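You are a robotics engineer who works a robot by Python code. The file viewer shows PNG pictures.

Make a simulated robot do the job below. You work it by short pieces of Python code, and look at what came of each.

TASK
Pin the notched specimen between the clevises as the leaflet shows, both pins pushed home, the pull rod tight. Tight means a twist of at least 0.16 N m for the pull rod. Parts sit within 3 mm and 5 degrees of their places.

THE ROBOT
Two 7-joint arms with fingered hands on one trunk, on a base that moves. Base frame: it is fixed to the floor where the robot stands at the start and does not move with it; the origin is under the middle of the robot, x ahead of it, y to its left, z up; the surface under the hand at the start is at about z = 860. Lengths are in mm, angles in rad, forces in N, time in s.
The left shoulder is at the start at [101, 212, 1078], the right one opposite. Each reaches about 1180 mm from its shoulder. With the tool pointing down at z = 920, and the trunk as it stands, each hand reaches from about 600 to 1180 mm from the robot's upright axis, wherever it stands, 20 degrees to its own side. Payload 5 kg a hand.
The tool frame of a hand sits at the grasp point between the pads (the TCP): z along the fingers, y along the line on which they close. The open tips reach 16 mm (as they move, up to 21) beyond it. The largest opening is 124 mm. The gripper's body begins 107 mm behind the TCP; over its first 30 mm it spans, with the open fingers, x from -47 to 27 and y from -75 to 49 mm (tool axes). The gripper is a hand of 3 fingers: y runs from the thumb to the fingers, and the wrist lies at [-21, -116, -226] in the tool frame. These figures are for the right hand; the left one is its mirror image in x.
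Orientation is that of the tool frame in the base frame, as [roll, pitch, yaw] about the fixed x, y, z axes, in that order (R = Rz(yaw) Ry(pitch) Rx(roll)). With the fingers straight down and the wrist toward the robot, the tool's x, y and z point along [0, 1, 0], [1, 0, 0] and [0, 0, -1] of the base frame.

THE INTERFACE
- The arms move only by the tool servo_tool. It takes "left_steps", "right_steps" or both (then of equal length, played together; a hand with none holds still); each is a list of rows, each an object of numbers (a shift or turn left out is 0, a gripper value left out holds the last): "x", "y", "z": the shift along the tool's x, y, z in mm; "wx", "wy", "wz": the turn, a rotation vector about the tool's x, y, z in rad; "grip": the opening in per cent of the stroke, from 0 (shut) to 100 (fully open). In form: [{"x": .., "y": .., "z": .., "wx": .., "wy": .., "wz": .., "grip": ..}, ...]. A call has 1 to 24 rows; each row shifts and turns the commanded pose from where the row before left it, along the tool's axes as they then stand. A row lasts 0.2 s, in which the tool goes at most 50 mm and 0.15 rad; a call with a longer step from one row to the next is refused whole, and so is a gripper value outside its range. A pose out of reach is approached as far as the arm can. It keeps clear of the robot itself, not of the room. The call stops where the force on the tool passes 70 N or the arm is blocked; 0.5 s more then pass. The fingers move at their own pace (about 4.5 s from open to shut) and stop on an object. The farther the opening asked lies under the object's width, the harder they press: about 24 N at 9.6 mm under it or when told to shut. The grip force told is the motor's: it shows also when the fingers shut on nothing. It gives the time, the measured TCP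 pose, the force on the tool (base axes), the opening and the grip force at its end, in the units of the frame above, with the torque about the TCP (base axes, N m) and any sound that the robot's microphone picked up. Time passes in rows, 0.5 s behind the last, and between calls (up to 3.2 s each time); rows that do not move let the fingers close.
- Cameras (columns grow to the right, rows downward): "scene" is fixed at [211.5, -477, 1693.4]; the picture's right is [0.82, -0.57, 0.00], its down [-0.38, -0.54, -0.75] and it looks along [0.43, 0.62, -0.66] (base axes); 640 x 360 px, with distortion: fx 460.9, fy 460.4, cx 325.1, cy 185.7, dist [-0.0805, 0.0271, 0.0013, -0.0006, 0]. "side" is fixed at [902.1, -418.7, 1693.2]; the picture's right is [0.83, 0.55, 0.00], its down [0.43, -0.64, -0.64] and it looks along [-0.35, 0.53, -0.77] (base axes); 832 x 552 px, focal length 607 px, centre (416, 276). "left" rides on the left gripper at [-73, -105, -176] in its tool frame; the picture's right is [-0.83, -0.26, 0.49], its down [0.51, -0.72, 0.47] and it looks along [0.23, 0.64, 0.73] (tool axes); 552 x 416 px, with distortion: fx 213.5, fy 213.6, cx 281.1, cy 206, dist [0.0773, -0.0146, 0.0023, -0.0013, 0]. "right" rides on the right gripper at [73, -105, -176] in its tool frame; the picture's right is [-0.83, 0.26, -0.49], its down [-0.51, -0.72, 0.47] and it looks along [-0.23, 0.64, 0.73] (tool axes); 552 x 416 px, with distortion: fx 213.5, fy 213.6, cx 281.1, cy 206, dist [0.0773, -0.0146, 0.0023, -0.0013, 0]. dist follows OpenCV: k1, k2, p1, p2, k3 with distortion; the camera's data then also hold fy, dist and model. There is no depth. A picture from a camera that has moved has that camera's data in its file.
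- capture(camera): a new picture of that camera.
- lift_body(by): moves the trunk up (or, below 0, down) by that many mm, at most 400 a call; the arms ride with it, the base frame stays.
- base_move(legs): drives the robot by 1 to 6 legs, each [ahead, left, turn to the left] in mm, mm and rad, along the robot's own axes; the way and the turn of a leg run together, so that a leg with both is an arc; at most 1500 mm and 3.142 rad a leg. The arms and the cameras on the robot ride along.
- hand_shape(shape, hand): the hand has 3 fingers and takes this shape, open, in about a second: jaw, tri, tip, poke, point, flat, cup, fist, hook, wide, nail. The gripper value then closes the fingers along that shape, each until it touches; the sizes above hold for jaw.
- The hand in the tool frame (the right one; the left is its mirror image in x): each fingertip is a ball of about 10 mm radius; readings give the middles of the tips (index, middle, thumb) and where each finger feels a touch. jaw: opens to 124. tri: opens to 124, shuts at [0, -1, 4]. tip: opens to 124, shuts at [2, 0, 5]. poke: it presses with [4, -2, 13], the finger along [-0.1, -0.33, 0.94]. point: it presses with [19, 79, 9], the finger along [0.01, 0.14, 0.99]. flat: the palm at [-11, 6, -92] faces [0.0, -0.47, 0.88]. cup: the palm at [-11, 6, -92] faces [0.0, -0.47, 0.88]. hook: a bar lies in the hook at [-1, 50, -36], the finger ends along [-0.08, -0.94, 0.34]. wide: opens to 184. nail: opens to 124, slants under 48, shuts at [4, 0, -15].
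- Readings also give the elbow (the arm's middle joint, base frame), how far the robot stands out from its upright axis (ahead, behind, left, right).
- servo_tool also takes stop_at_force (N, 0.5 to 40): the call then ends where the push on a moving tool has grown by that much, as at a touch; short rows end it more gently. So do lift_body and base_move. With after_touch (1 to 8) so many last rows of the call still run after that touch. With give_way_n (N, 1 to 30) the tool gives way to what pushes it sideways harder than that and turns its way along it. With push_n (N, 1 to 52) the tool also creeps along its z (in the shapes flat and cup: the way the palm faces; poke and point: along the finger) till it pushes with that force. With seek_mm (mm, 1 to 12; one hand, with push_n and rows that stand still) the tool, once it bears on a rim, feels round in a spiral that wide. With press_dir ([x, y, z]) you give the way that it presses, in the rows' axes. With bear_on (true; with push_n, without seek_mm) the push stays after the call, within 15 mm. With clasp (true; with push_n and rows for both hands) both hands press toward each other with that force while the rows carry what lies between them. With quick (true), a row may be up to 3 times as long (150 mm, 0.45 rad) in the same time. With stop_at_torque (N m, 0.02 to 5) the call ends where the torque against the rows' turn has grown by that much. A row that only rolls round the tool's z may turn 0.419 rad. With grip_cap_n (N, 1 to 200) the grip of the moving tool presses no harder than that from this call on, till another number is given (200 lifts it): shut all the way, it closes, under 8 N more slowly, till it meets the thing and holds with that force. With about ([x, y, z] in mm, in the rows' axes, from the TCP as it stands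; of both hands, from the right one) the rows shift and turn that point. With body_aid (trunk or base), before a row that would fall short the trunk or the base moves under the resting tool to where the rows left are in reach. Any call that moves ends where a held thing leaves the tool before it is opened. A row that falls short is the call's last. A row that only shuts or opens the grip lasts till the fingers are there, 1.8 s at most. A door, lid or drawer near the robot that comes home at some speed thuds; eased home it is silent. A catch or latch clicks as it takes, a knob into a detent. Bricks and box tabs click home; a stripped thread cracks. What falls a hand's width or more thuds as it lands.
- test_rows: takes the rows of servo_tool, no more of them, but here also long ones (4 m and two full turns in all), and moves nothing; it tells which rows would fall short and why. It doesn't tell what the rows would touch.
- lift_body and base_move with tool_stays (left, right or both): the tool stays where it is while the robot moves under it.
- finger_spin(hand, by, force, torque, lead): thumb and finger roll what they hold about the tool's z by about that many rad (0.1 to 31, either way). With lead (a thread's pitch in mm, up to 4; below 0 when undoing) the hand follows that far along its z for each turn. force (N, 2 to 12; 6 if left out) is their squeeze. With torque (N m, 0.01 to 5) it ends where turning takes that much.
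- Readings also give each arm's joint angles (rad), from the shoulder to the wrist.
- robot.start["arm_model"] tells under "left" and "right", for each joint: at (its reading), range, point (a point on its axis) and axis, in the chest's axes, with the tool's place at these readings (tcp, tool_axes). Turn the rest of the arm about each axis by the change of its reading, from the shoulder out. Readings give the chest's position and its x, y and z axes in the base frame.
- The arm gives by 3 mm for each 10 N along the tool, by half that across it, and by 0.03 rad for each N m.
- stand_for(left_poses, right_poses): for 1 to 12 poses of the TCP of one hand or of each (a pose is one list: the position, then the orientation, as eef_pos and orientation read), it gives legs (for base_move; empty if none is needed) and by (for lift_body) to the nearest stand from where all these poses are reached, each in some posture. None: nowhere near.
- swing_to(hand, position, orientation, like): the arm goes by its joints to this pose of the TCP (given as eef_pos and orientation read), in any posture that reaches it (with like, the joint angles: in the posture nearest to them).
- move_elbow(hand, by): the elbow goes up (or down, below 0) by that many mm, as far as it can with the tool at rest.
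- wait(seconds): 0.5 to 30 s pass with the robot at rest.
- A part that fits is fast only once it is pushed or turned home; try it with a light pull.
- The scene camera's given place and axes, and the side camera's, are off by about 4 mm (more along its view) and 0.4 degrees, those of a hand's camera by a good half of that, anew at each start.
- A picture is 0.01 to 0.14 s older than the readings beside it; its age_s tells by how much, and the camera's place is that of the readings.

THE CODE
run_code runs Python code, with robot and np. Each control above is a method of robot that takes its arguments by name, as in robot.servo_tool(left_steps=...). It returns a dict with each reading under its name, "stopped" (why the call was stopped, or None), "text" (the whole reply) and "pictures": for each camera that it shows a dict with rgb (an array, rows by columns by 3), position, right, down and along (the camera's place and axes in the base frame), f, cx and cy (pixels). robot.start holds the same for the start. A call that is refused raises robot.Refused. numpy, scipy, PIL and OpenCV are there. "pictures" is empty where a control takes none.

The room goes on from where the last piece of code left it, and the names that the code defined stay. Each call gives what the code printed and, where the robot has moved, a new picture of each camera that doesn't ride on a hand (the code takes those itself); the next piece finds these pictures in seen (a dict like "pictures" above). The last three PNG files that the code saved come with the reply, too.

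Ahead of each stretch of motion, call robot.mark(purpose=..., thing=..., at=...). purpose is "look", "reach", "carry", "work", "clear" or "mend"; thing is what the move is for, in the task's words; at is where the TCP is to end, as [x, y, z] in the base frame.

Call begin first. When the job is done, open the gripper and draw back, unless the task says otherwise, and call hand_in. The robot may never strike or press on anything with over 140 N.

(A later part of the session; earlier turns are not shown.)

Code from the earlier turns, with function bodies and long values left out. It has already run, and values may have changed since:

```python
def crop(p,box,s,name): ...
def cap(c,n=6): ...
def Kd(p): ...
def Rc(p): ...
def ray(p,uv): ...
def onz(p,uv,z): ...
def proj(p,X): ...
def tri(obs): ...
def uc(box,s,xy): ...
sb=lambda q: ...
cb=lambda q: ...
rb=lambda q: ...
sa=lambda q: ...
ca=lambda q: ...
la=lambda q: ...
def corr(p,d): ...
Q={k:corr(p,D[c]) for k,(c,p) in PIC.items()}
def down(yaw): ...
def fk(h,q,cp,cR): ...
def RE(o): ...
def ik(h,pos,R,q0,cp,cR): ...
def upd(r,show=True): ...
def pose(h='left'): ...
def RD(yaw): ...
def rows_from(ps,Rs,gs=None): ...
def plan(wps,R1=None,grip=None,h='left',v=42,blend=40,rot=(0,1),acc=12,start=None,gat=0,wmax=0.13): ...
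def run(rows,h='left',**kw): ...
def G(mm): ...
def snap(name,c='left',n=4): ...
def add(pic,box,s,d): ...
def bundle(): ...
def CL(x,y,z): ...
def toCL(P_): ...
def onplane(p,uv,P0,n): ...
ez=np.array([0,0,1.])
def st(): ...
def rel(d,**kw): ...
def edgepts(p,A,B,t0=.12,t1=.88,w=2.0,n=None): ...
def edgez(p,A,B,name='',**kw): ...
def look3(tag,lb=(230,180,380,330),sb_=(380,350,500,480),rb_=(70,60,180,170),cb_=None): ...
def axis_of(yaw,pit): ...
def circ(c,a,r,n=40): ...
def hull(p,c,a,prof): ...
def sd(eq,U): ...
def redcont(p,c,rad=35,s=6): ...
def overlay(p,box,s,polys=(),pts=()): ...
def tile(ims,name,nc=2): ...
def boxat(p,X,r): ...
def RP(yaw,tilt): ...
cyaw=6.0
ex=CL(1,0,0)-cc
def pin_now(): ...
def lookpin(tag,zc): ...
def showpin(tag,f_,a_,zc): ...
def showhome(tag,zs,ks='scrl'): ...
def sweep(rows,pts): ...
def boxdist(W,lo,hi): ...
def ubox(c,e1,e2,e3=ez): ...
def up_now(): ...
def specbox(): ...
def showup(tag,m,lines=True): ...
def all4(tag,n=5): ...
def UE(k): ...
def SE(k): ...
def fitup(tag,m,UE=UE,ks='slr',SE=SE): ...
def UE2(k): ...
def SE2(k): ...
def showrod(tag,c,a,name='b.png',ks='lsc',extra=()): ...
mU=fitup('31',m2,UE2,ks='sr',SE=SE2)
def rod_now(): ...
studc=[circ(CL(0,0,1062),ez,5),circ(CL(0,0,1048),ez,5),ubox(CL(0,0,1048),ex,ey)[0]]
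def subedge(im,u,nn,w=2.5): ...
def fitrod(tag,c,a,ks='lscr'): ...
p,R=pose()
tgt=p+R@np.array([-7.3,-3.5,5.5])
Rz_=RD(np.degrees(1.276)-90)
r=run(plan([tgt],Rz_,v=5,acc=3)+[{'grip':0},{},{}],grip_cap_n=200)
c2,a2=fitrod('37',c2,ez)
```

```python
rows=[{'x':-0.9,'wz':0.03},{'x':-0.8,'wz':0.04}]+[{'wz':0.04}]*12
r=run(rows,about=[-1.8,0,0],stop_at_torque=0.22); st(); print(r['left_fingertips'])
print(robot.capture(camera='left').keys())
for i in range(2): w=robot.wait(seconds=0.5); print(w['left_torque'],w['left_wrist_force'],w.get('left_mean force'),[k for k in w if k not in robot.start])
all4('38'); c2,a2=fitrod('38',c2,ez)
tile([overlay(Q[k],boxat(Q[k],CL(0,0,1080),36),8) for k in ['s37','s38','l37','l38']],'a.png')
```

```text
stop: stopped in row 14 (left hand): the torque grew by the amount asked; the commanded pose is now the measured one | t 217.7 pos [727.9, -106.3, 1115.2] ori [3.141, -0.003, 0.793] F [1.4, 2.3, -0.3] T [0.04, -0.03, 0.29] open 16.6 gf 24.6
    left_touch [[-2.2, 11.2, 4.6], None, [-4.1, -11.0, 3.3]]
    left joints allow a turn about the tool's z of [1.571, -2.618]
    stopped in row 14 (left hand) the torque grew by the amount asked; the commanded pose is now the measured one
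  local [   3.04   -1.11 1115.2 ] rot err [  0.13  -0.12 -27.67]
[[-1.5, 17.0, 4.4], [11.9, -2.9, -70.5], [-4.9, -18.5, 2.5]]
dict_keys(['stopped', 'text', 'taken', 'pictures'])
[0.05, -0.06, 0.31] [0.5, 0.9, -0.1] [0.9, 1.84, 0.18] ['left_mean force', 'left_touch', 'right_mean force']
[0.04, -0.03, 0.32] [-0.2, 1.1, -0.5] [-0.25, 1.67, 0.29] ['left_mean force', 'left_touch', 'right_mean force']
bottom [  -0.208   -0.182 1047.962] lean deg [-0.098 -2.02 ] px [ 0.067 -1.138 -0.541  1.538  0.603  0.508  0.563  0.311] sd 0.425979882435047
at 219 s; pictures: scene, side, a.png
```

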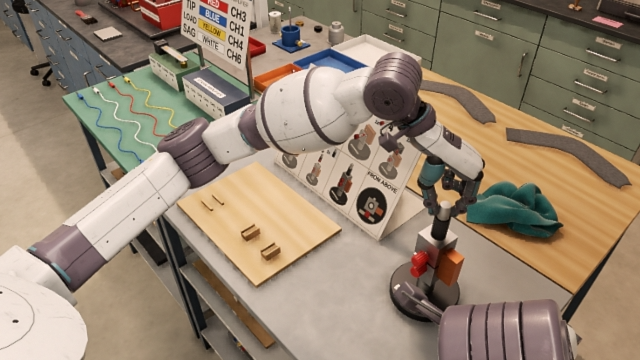

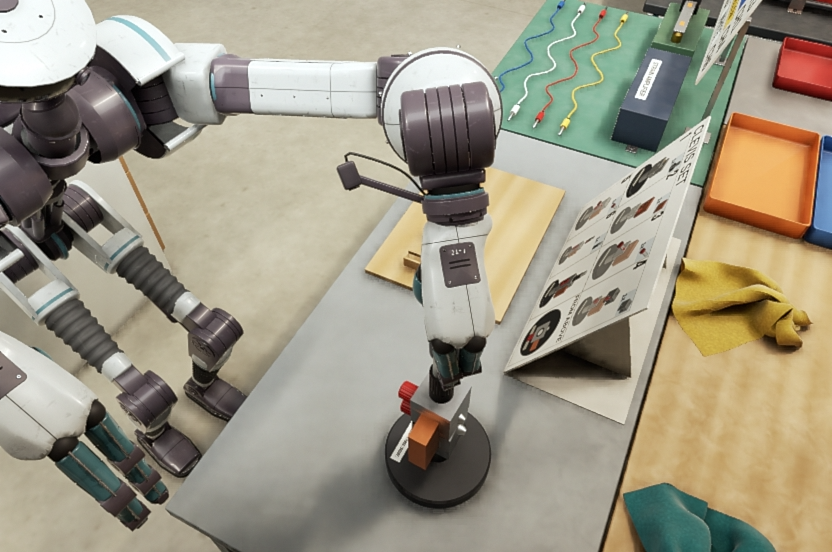

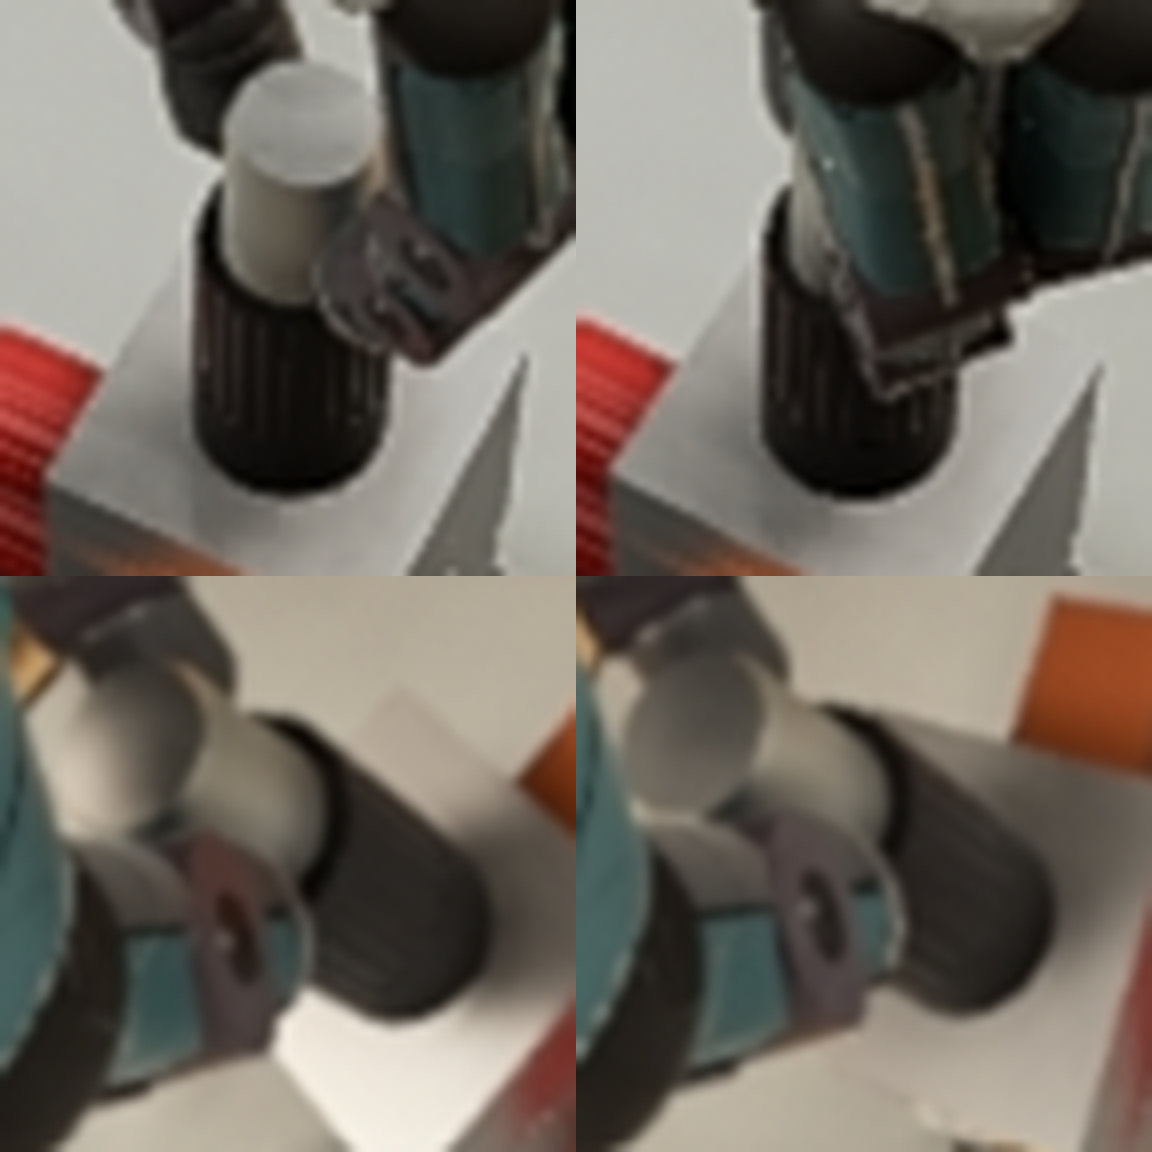

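```python
p,R=pose()
robot.mark(purpose='clear',thing='pull rod',at=(p+R@np.array([-35,0,-5])).tolist())
r=run([{'grip':G(40)}]); st()
all4('39'); showhome('39',[974.6,1007.7],'scr')
mU=fitup('39',mU,UE2,ks='sr',SE=SE2)
for k in ['s39']:
    edgez(Q[k],(-12,-60,1027),(-12,-28,1027),k);edgez(Q[k],(12,-60,1027),(12,-28,1027),k);edgez(Q[k],(-12,-60,1027),(12,-60,1027),k)
print(r['left_fingertips'])
```

```text
stop: None | t 220.5 pos [727.8, -106.5, 1115.1] ori [3.141, -0.003, 0.783] F [0.4, 0.0, -0.3] T [-0.01, 0.0, -0.02] open 39.2 gf 0.0
    left_mean force [-1.43, -0.88, -0.1]
    right_mean force [0.02, 0.1, 0.07]
    left joints allow a turn about the tool's z of [1.571, -2.618]
  local [   2.92   -1.3  1115.1 ] rot err [  0.13  -0.12 -28.25]
top [   0.723   -0.302 1048.3  ] bottom [  0.221   0.168 994.704] rot(local,deg) [ 0.503  0.537 -0.063] px [-0.83   0.296 -0.252  0.239] sd 0.2109092556817334
s39 x=-13.20 at y=-40.6 yaw=-2.97 sd=0.24 n=8
s39 x=11.58 at y=-44.0 yaw=0.06 sd=0.08 n=12
s39 y=-60.78 at x=0.0 yaw=-0.19 sd=0.06 n=10
[[-0.9, 29.9, 5.6], [12.6, -3.9, -59.2], [-1.0, -31.4, 4.0]]
at 220 s; pictures: scene, side, a.png
```

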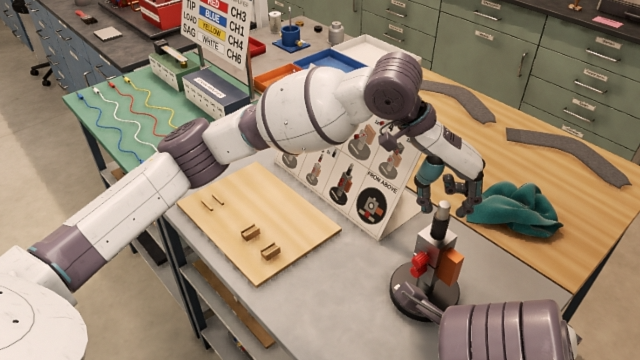

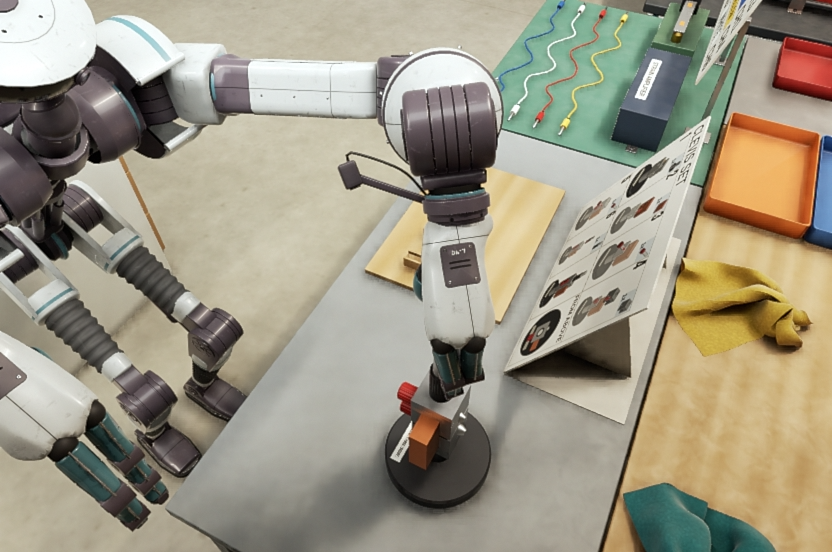

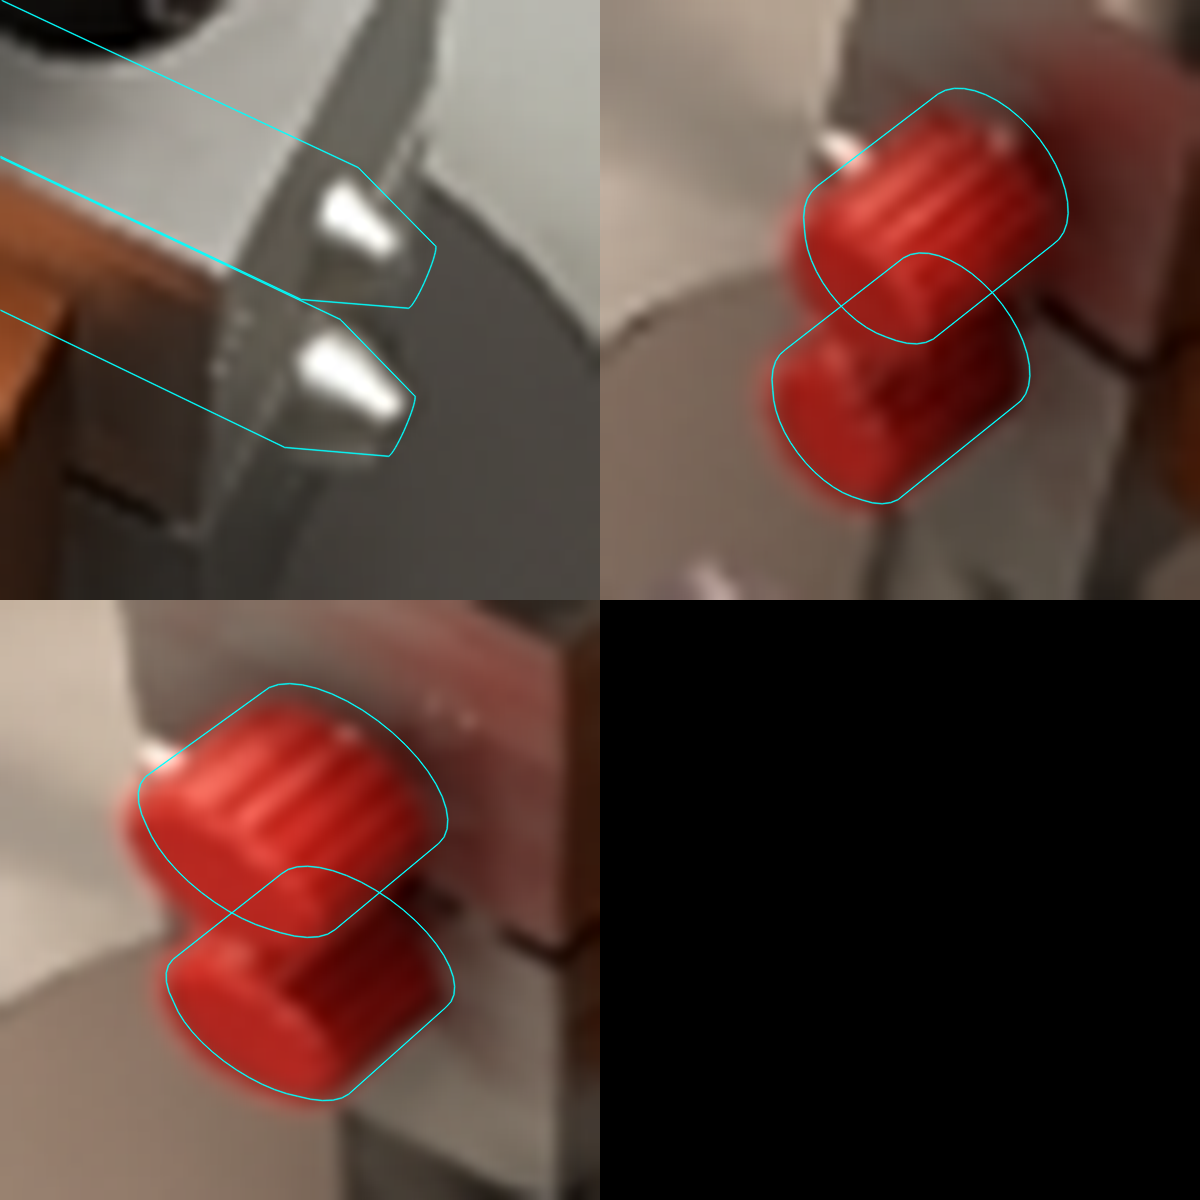

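```python
p,R=pose()
Rgoal=RP(cyaw,28); off=Rgoal@np.array([0,-9.5,4])
pre=CL(-72,0,1007.5)-off
p1=p+R@np.array([-35,0,-5])
rows1=plan([p1],v=20,acc=9); rows2=plan([CL(-82,-14,1085),pre],Rgoal,start=(p1,R),grip=0,blend=50,v=30,acc=9,rot=(0,.75))
W=sweep(rows1+rows2,[(x,y,z) for x,y,z in[(12,-42,12),(12,42,12),(12,0,14),(30,45,-35),(14,-55,-25)]])
print(len(rows2),boxdist(W,(-27,-27,950),(27,27,1048)),boxdist(W[4:],(-12,-12,1048),(12,12,1128)),robot.test_rows(left_steps=rows1+rows2)['text'])
assert boxdist(W,(-27,-27,950),(27,27,1048))>10 and boxdist(W[4:],(-12,-12,1048),(12,12,1128))>5
r=run(rows1)
robot.mark(purpose='mend',thing='upper pin',at=(pre+11*ex).tolist())
r=run(rows2); st(); print(r['left_fingertips'])
all4('40'); showhome('40',[974.6,1007.7],'scrl')
crop(Q['s40'],(370,350,480,450),9,'b.png')
```

```text
11 29.70991325783401 13.625398682311568 every row is in reach
left fingertips at the last pose, as now bent (base frame): [[657.0, -152.0, 1007.0], [635.0, -120.0, 1069.0], [650.0, -91.0, 1007.0]]
stop: None | t 221.6 pos [704.5, -129.8, 1120.1] ori [3.141, -0.003, 0.783] F [0.8, 0.4, 0.4] T [0.02, -0.02, 0.0] open 39.2 gf 0.1
    left joints allow a turn about the tool's z of [1.571, -2.618]
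stop: None | t 224.4 pos [651.9, -121.3, 1011.8] ori [-3.141, -0.489, 0.108] F [0.9, -0.1, 0.4] T [-0.01, -0.01, 0.01] open 0.3 gf 2.8
    left joints allow a turn about the tool's z of [2.793, -2.967]
  local [ -74.12   -8.08 1011.8 ] rot err [ 0.03 -0.01  0.2 ]
[[-3.9, 7.5, 6.0], [12.1, -3.8, -62.6], [0.6, -8.3, 4.5]]
at 225 s; pictures: scene, side, a.png, b.png
```

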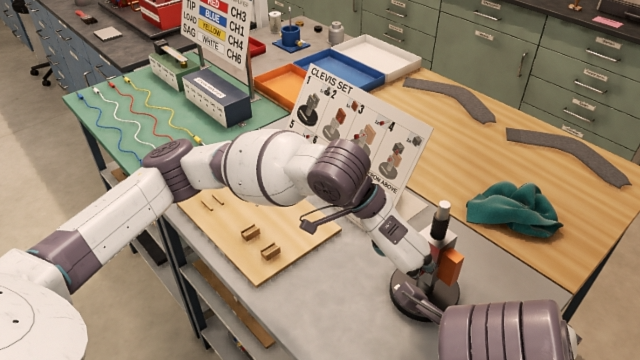

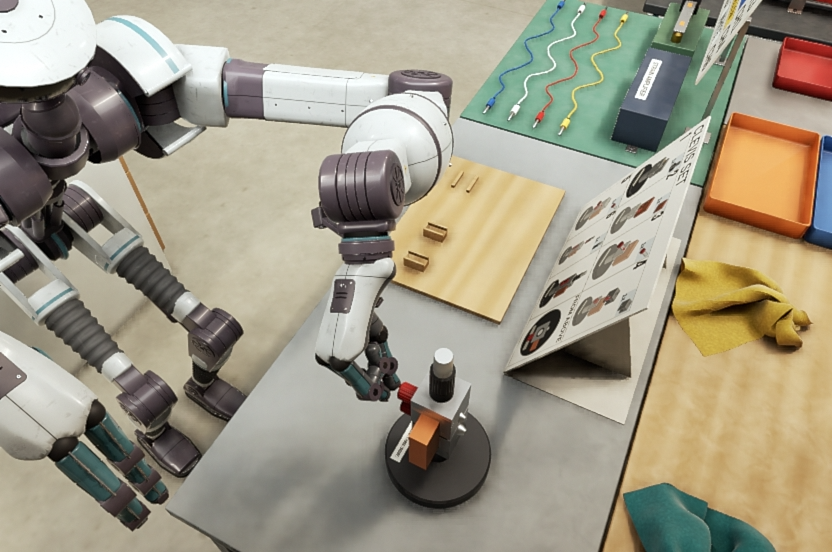

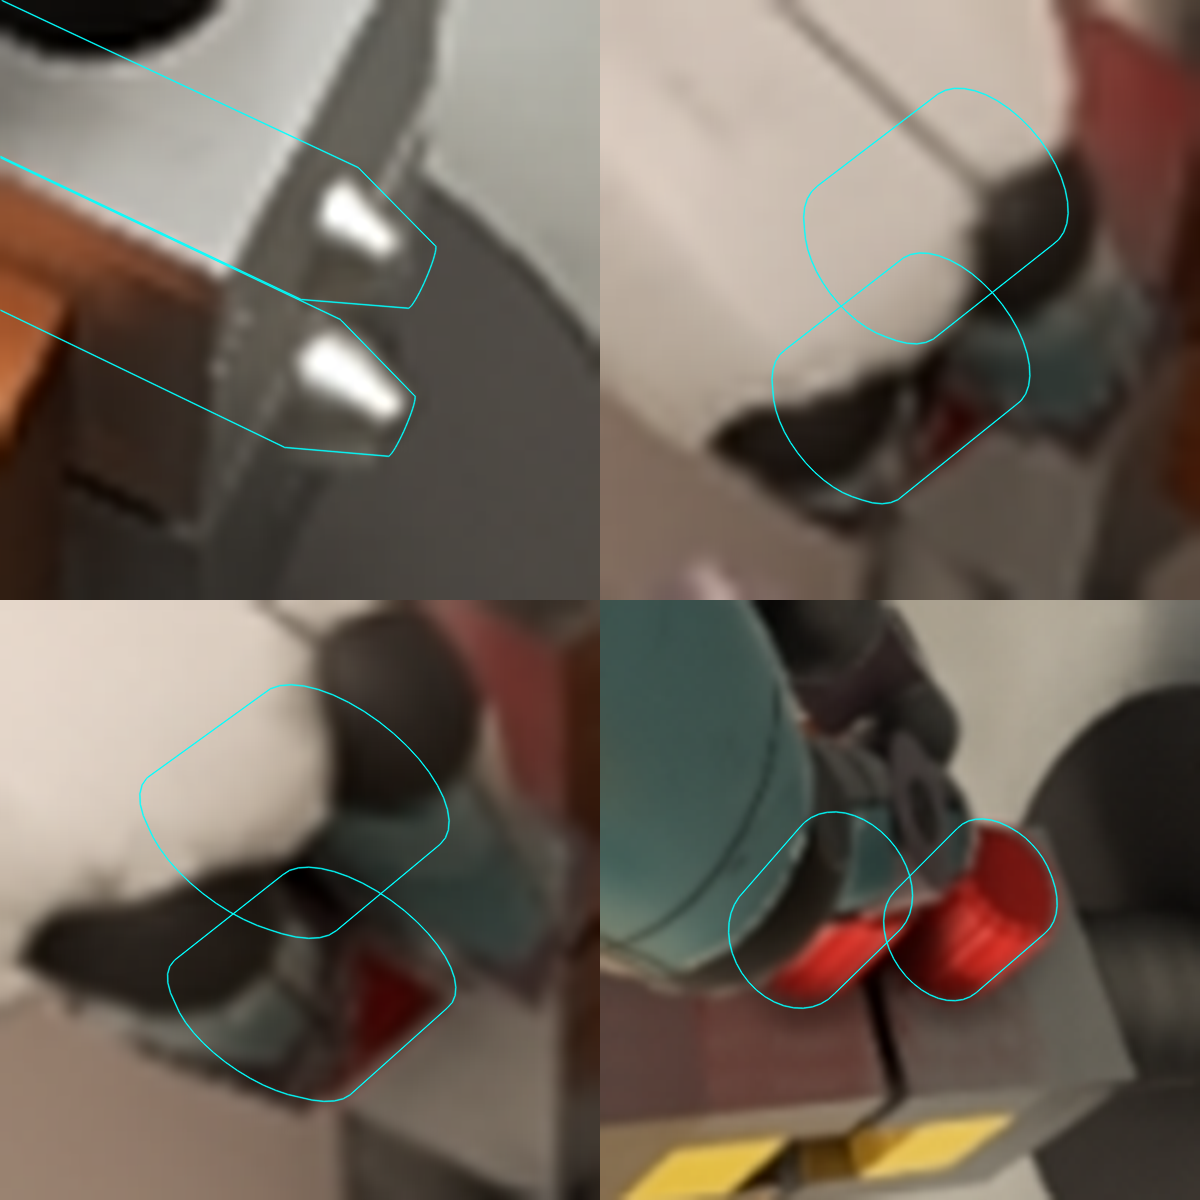

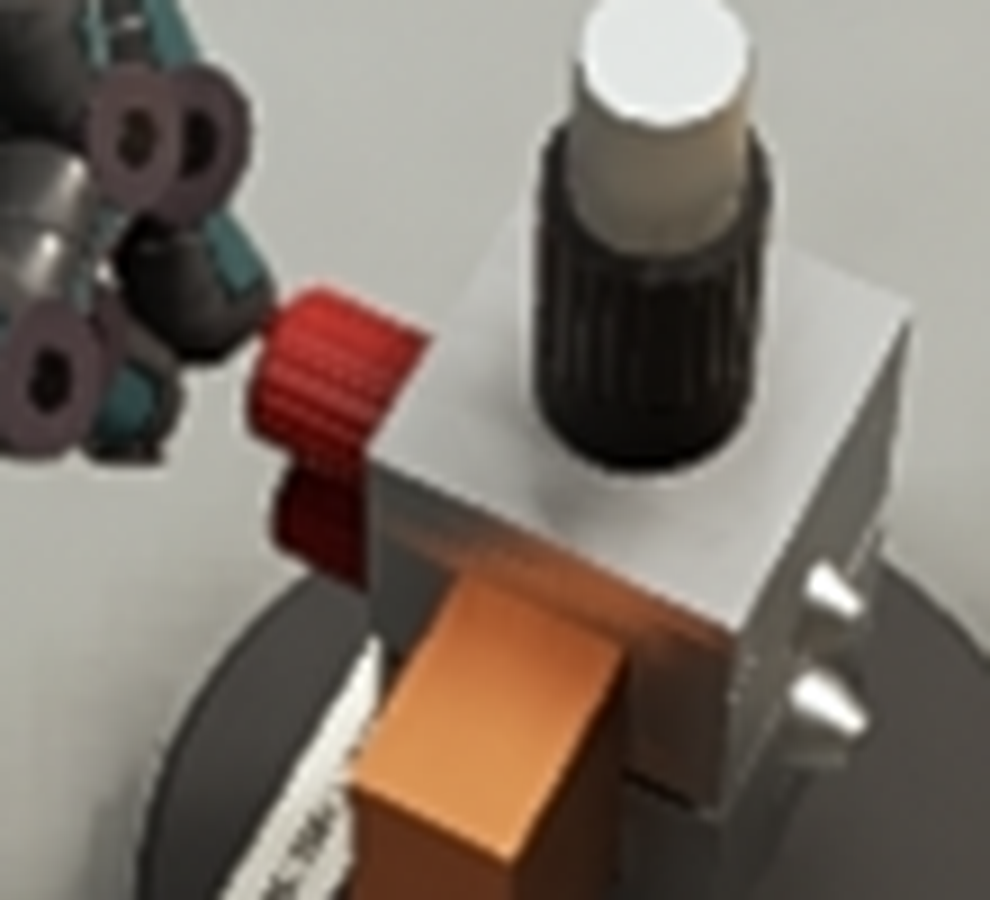

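```python
r=run(rel([13,0,0],v=1.6,acc=1.6)+[{},{}],stop_at_force=5); st()
all4('41'); showhome('41',[974.6,1007.7],'s')
crop(Q['s41'],(370,350,480,450),9,'b.png')
```

```text
stop: stopped in row 9 (left hand): the force on the tool changed by as much as was asked; the commanded pose now lies on the row's line, as far along as the tool got | t 226.9 pos [659.9, -121.3, 1013.8] ori [-3.141, -0.489, 0.108] F [-1.9, -1.4, 0.7] T [0.0, -0.02, -0.03] open 0.7 gf 2.7
    left joints allow a turn about the tool's z of [2.793, -1.92]
    stopped in row 9 (left hand) the force on the tool changed by as much as was asked; the commanded pose now lies on the row's line, as far along as the tool got
  local [ -66.16   -8.92 1013.8 ] rot err [ 0.03 -0.01  0.2 ]
at 227 s; pictures: scene, side, a.png, b.png
```

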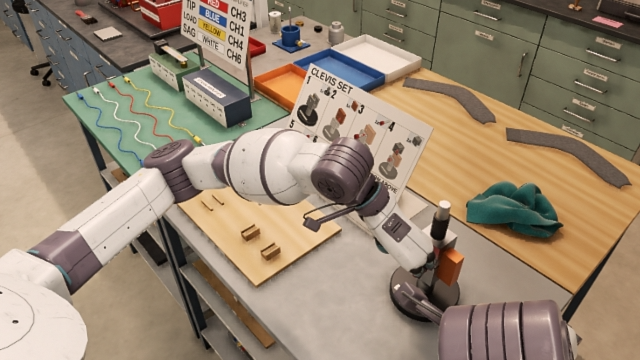

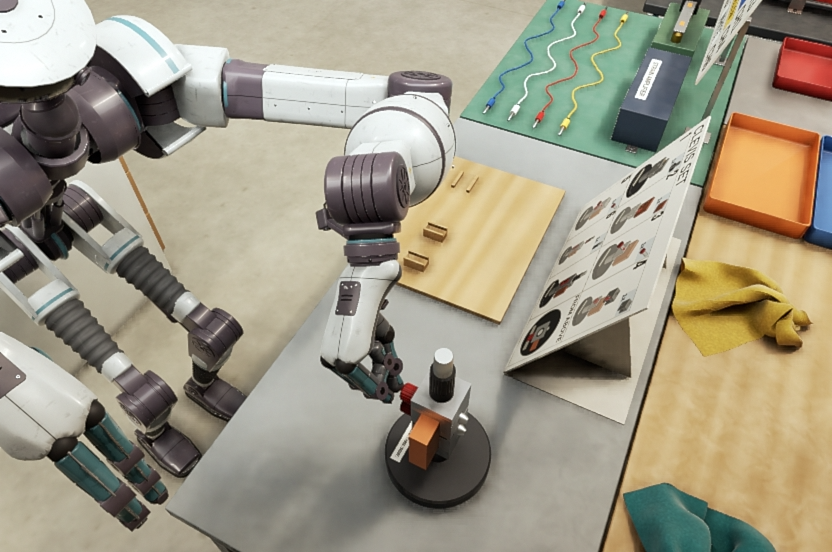

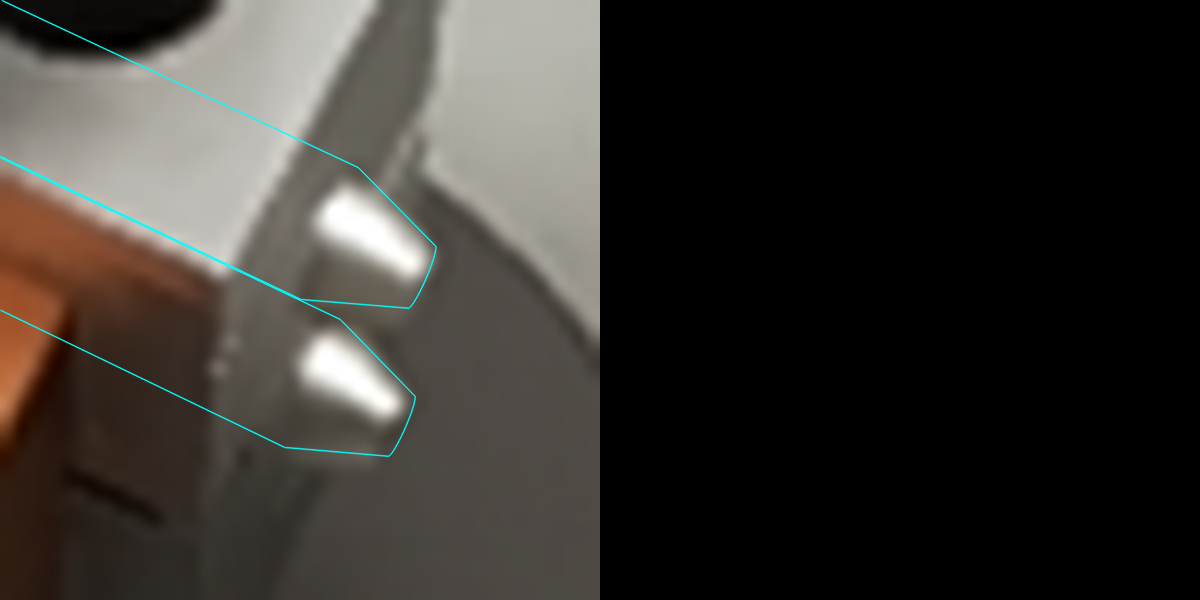

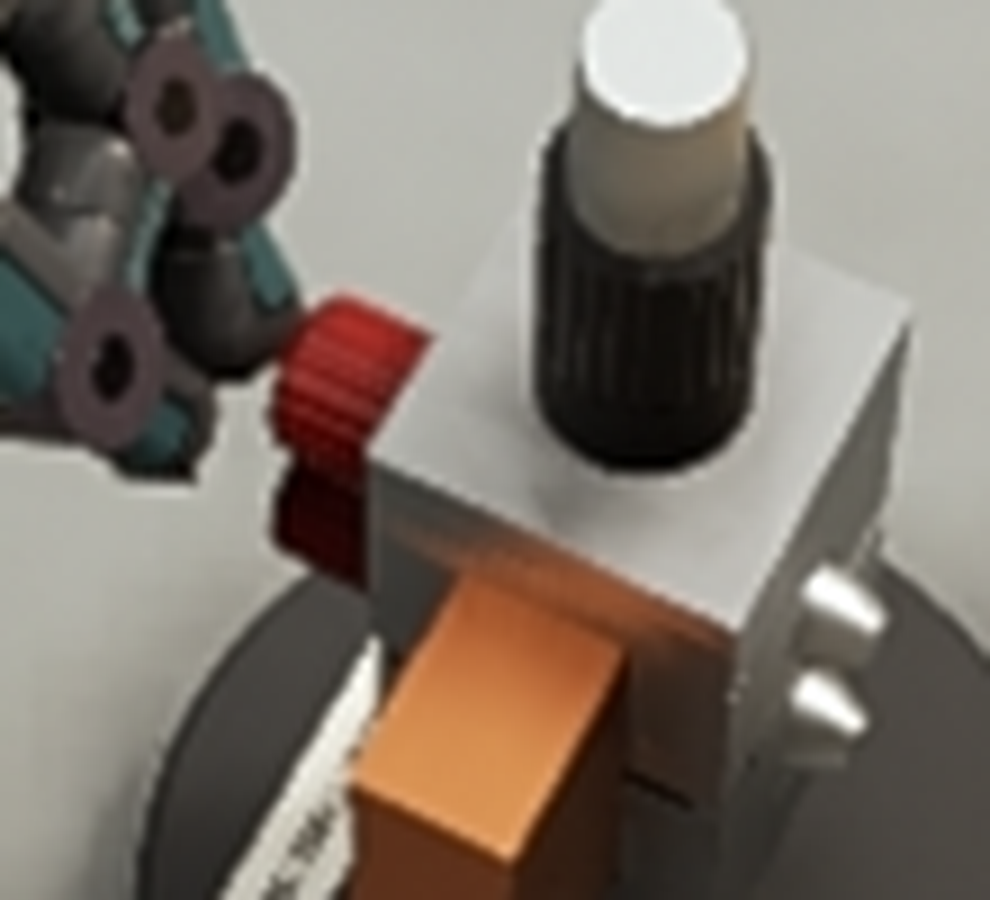

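```python
p,R=pose()
robot.mark(purpose='mend',thing='lower pin',at=(p-34*ez).tolist())
r=run(plan([p-8*ex,p-8*ex-34*ez],v=12,acc=4,blend=4))
r=run(rel([12,0,0],v=1.6,acc=1.6)+[{},{}],stop_at_force=6); st()
all4('42'); showhome('42',[974.6,1007.7],'s')
crop(Q['s42'],(370,350,480,450),9,'b.png')
```

```text
stop: None | t 228.7 pos [652.4, -122.8, 976.8] ori [-3.141, -0.489, 0.108] F [0.0, -0.3, -0.3] T [0.02, 0.0, 0.02] open 7.7 gf 9.7
    left joints allow a turn about the tool's z of [2.967, -1.92]
stop: stopped in row 9 (left hand): the force on the tool changed by as much as was asked; the commanded pose now lies on the row's line, as far along as the tool got | t 231.1 pos [662.4, -120.4, 977.4] ori [3.14, -0.484, 0.112] F [-0.8, 0.6, 0.8] T [0.03, -0.01, -0.01] open 8.8 gf 3.4
    left_touch [None, None, [9.2, -18.0, 6.5]]
    left joints allow a turn about the tool's z of [2.967, -1.92]
    stopped in row 9 (left hand) the force on the tool changed by as much as was asked; the commanded pose now lies on the row's line, as far along as the tool got
  local [-63.58  -8.28 977.4 ] rot err [-0.11  0.26  0.37]
at 232 s; pictures: scene, side, a.png, b.png
```

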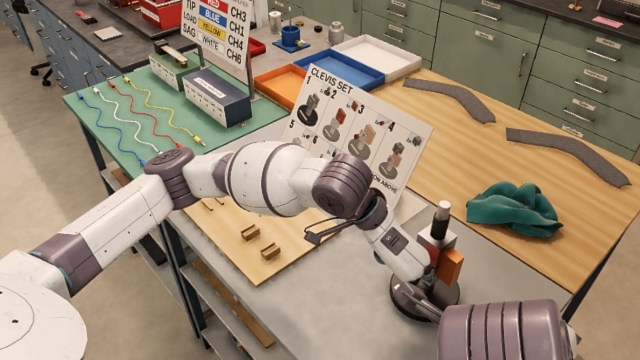

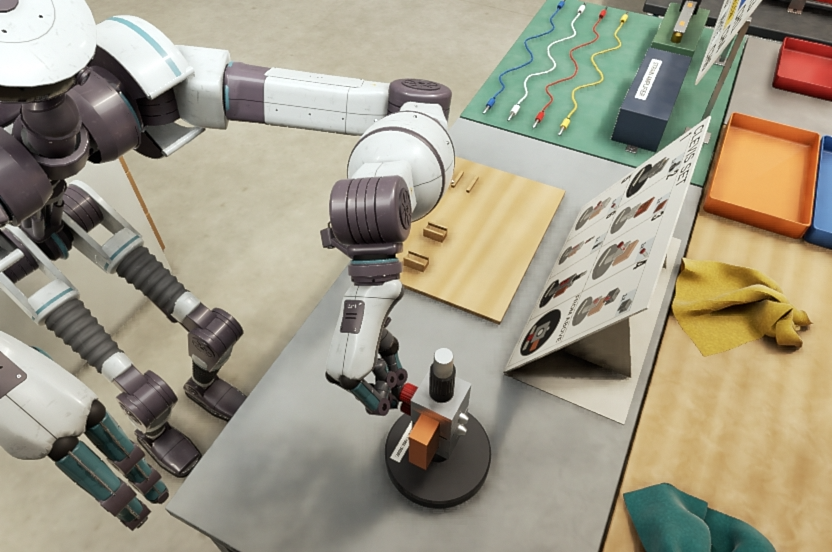

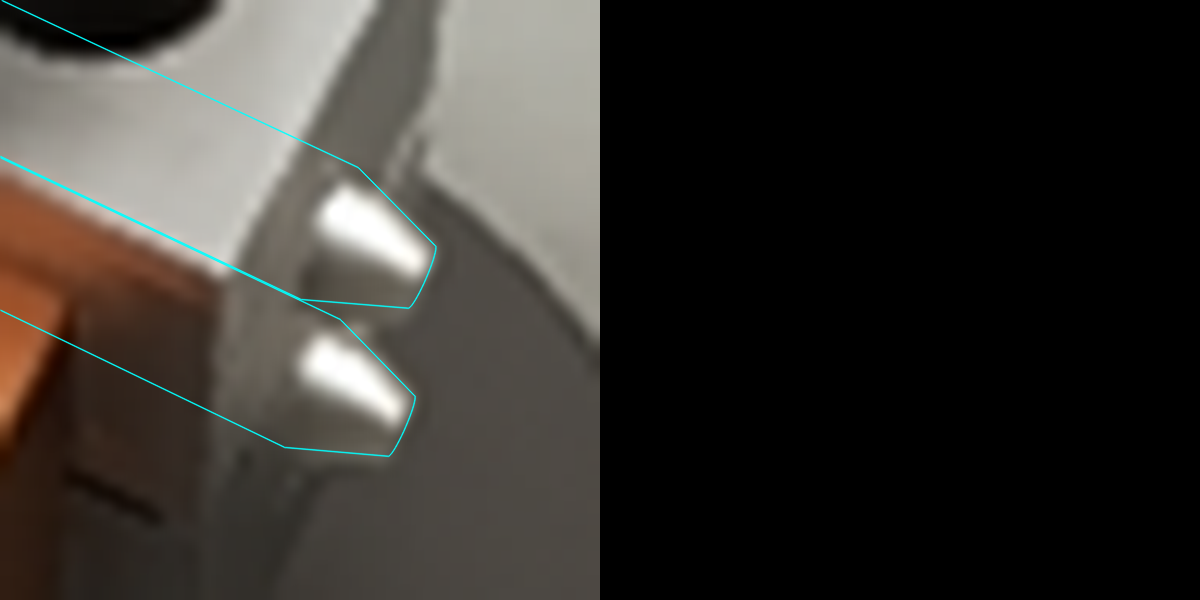

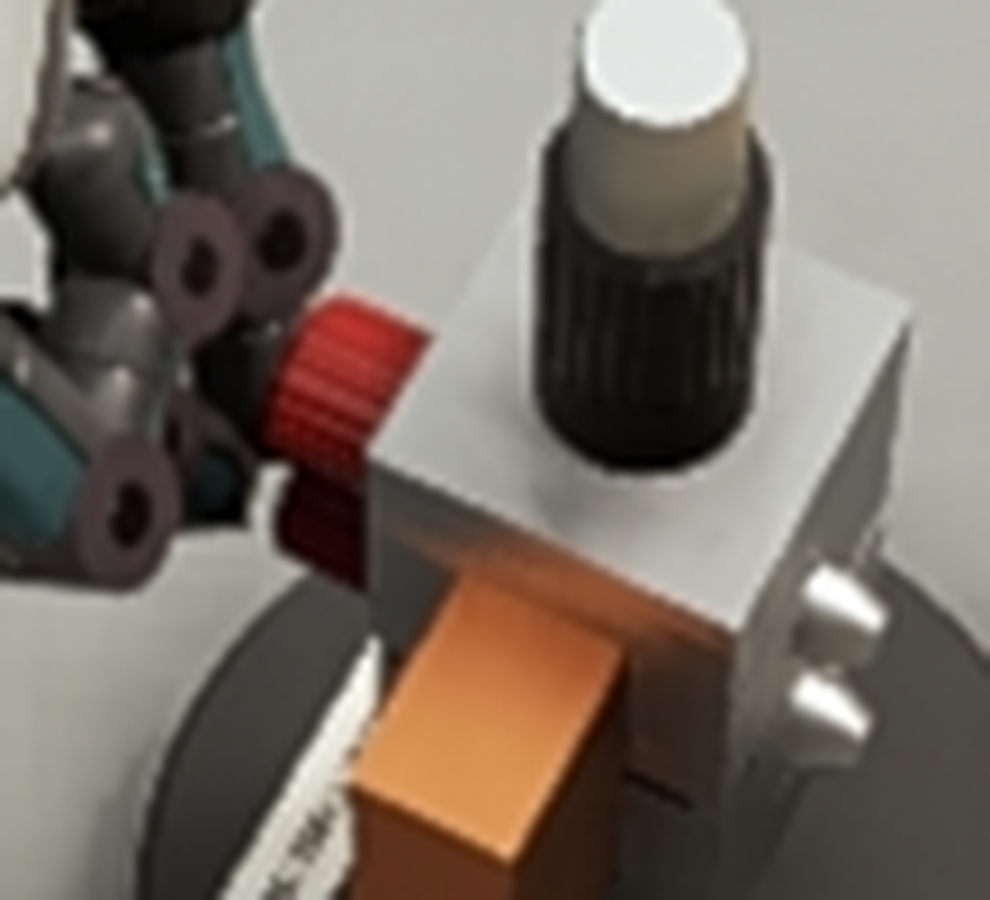

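```python
p,R=pose()
end=np.array([550,30,1075.])
robot.mark(purpose='clear',thing='clevis set',at=end.tolist())
rows=plan([p-55*ex+8*ez,end],grip=100,gat=0.1,blend=45,acc=9)
r=run(rows)
all4('43',8); showhome('43',[974.6,1007.7],'scr')
mU=fitup('43',mU,UE2,ks='sr',SE=SE2); c2,a2=fitrod('43',c2,ez,'scr')
edgez(Q['s43'],(12,-60,1027),(12,-28,1027),'spec side');edgez(Q['s43'],(-12,-60,1027),(12,-60,1027),'spec back');edgez(Q['s43'],(-12,-60,955),(12,-60,955),'spec back low')
tile([overlay(Q[k],boxat(Q[k],CL(0,0,1000),rad),320/rad) for k,rad in [('s43',95),('c43',70),('side',95),('r43',85)]],'b.png')
```

```text
stop: None | t 234.2 pos [548.7, 32.2, 1074.6] ori [3.136, -0.487, 0.112] F [-0.5, 0.1, -0.8] T [0.01, -0.02, -0.04] open 109.3 gf 0.0
    left joints allow a turn about the tool's z of [2.967, -2.967]
top [   0.679   -0.363 1048.375] bottom [  0.186   0.084 994.779] rot(local,deg) [ 0.477  0.527 -0.048] px [-0.776  0.347 -0.223  0.249] sd 0.20748604347175645
bottom [  -0.245   -0.29  1048.043] lean deg [-0.457 -0.815] px [-0.254  0.799  0.132  0.318 -0.099  0.207] sd 0.23293445960918283
spec side x=11.69 at y=-44.0 yaw=-0.02 sd=0.06 n=12
spec back y=-60.88 at x=0.0 yaw=0.36 sd=0.04 n=10
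spec back low y=-61.06 at x=0.0 yaw=0.73 sd=0.04 n=9
at 237 s; pictures: scene, side, a.png, b.png
```

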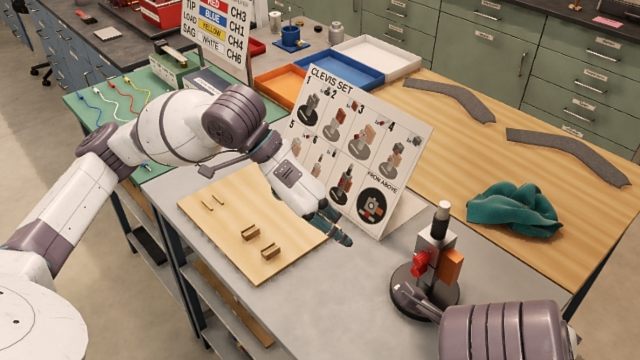

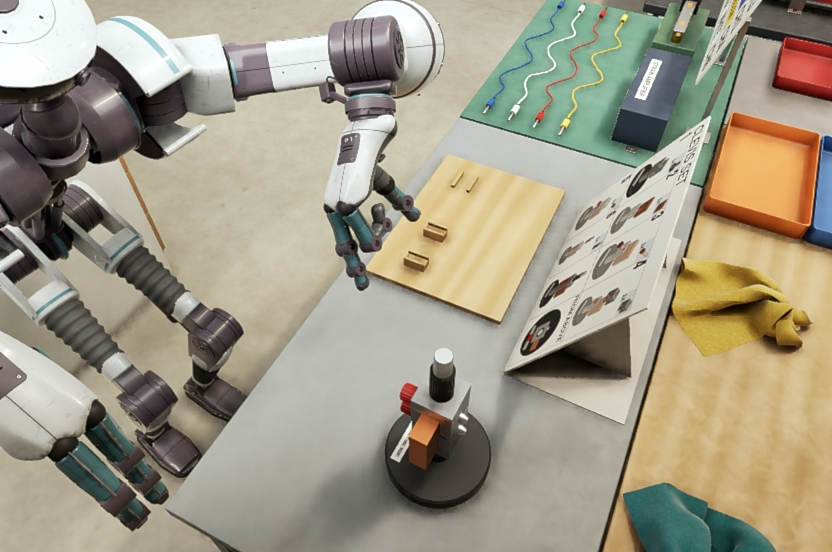

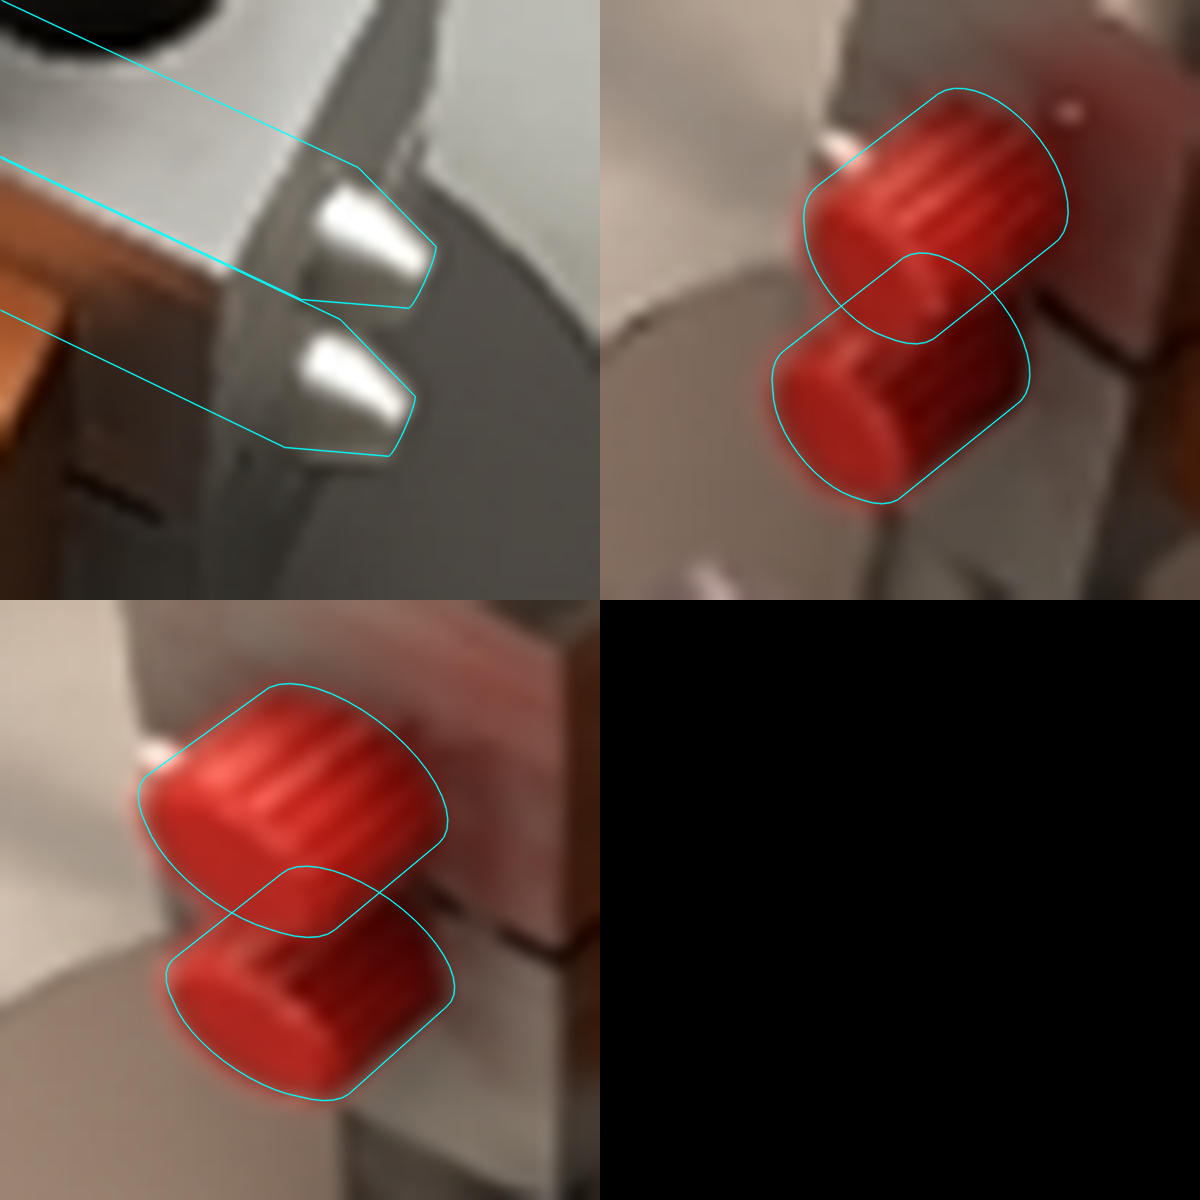

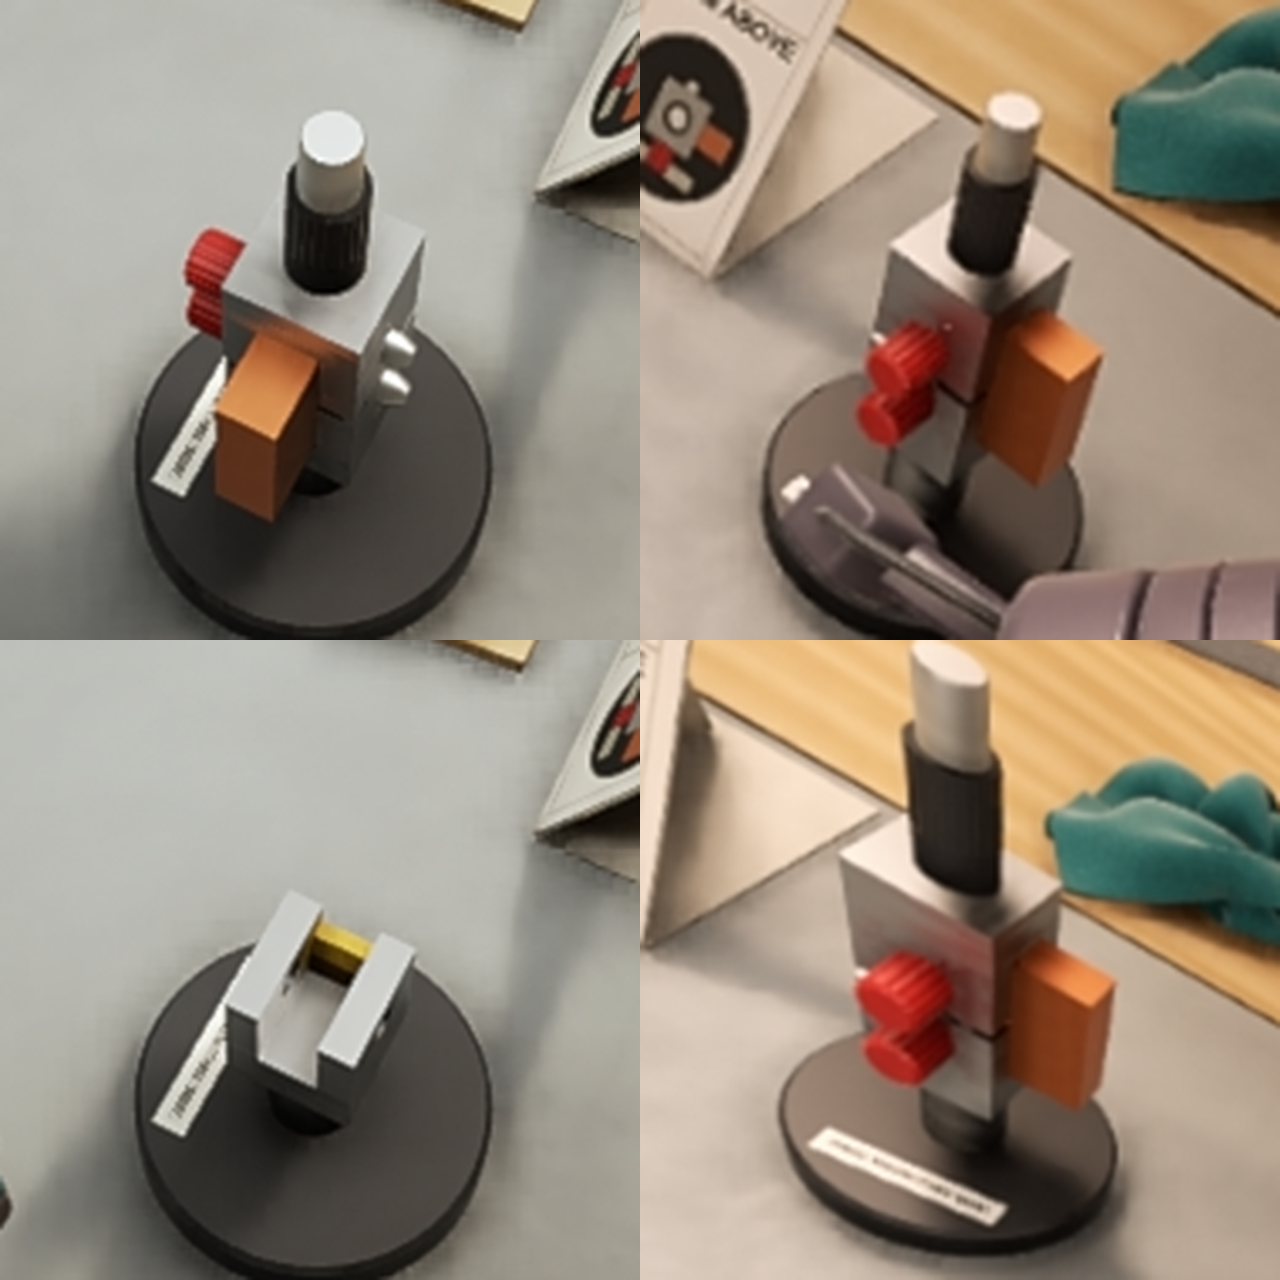

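Request:
hand_in()

```text
Handed in.
```

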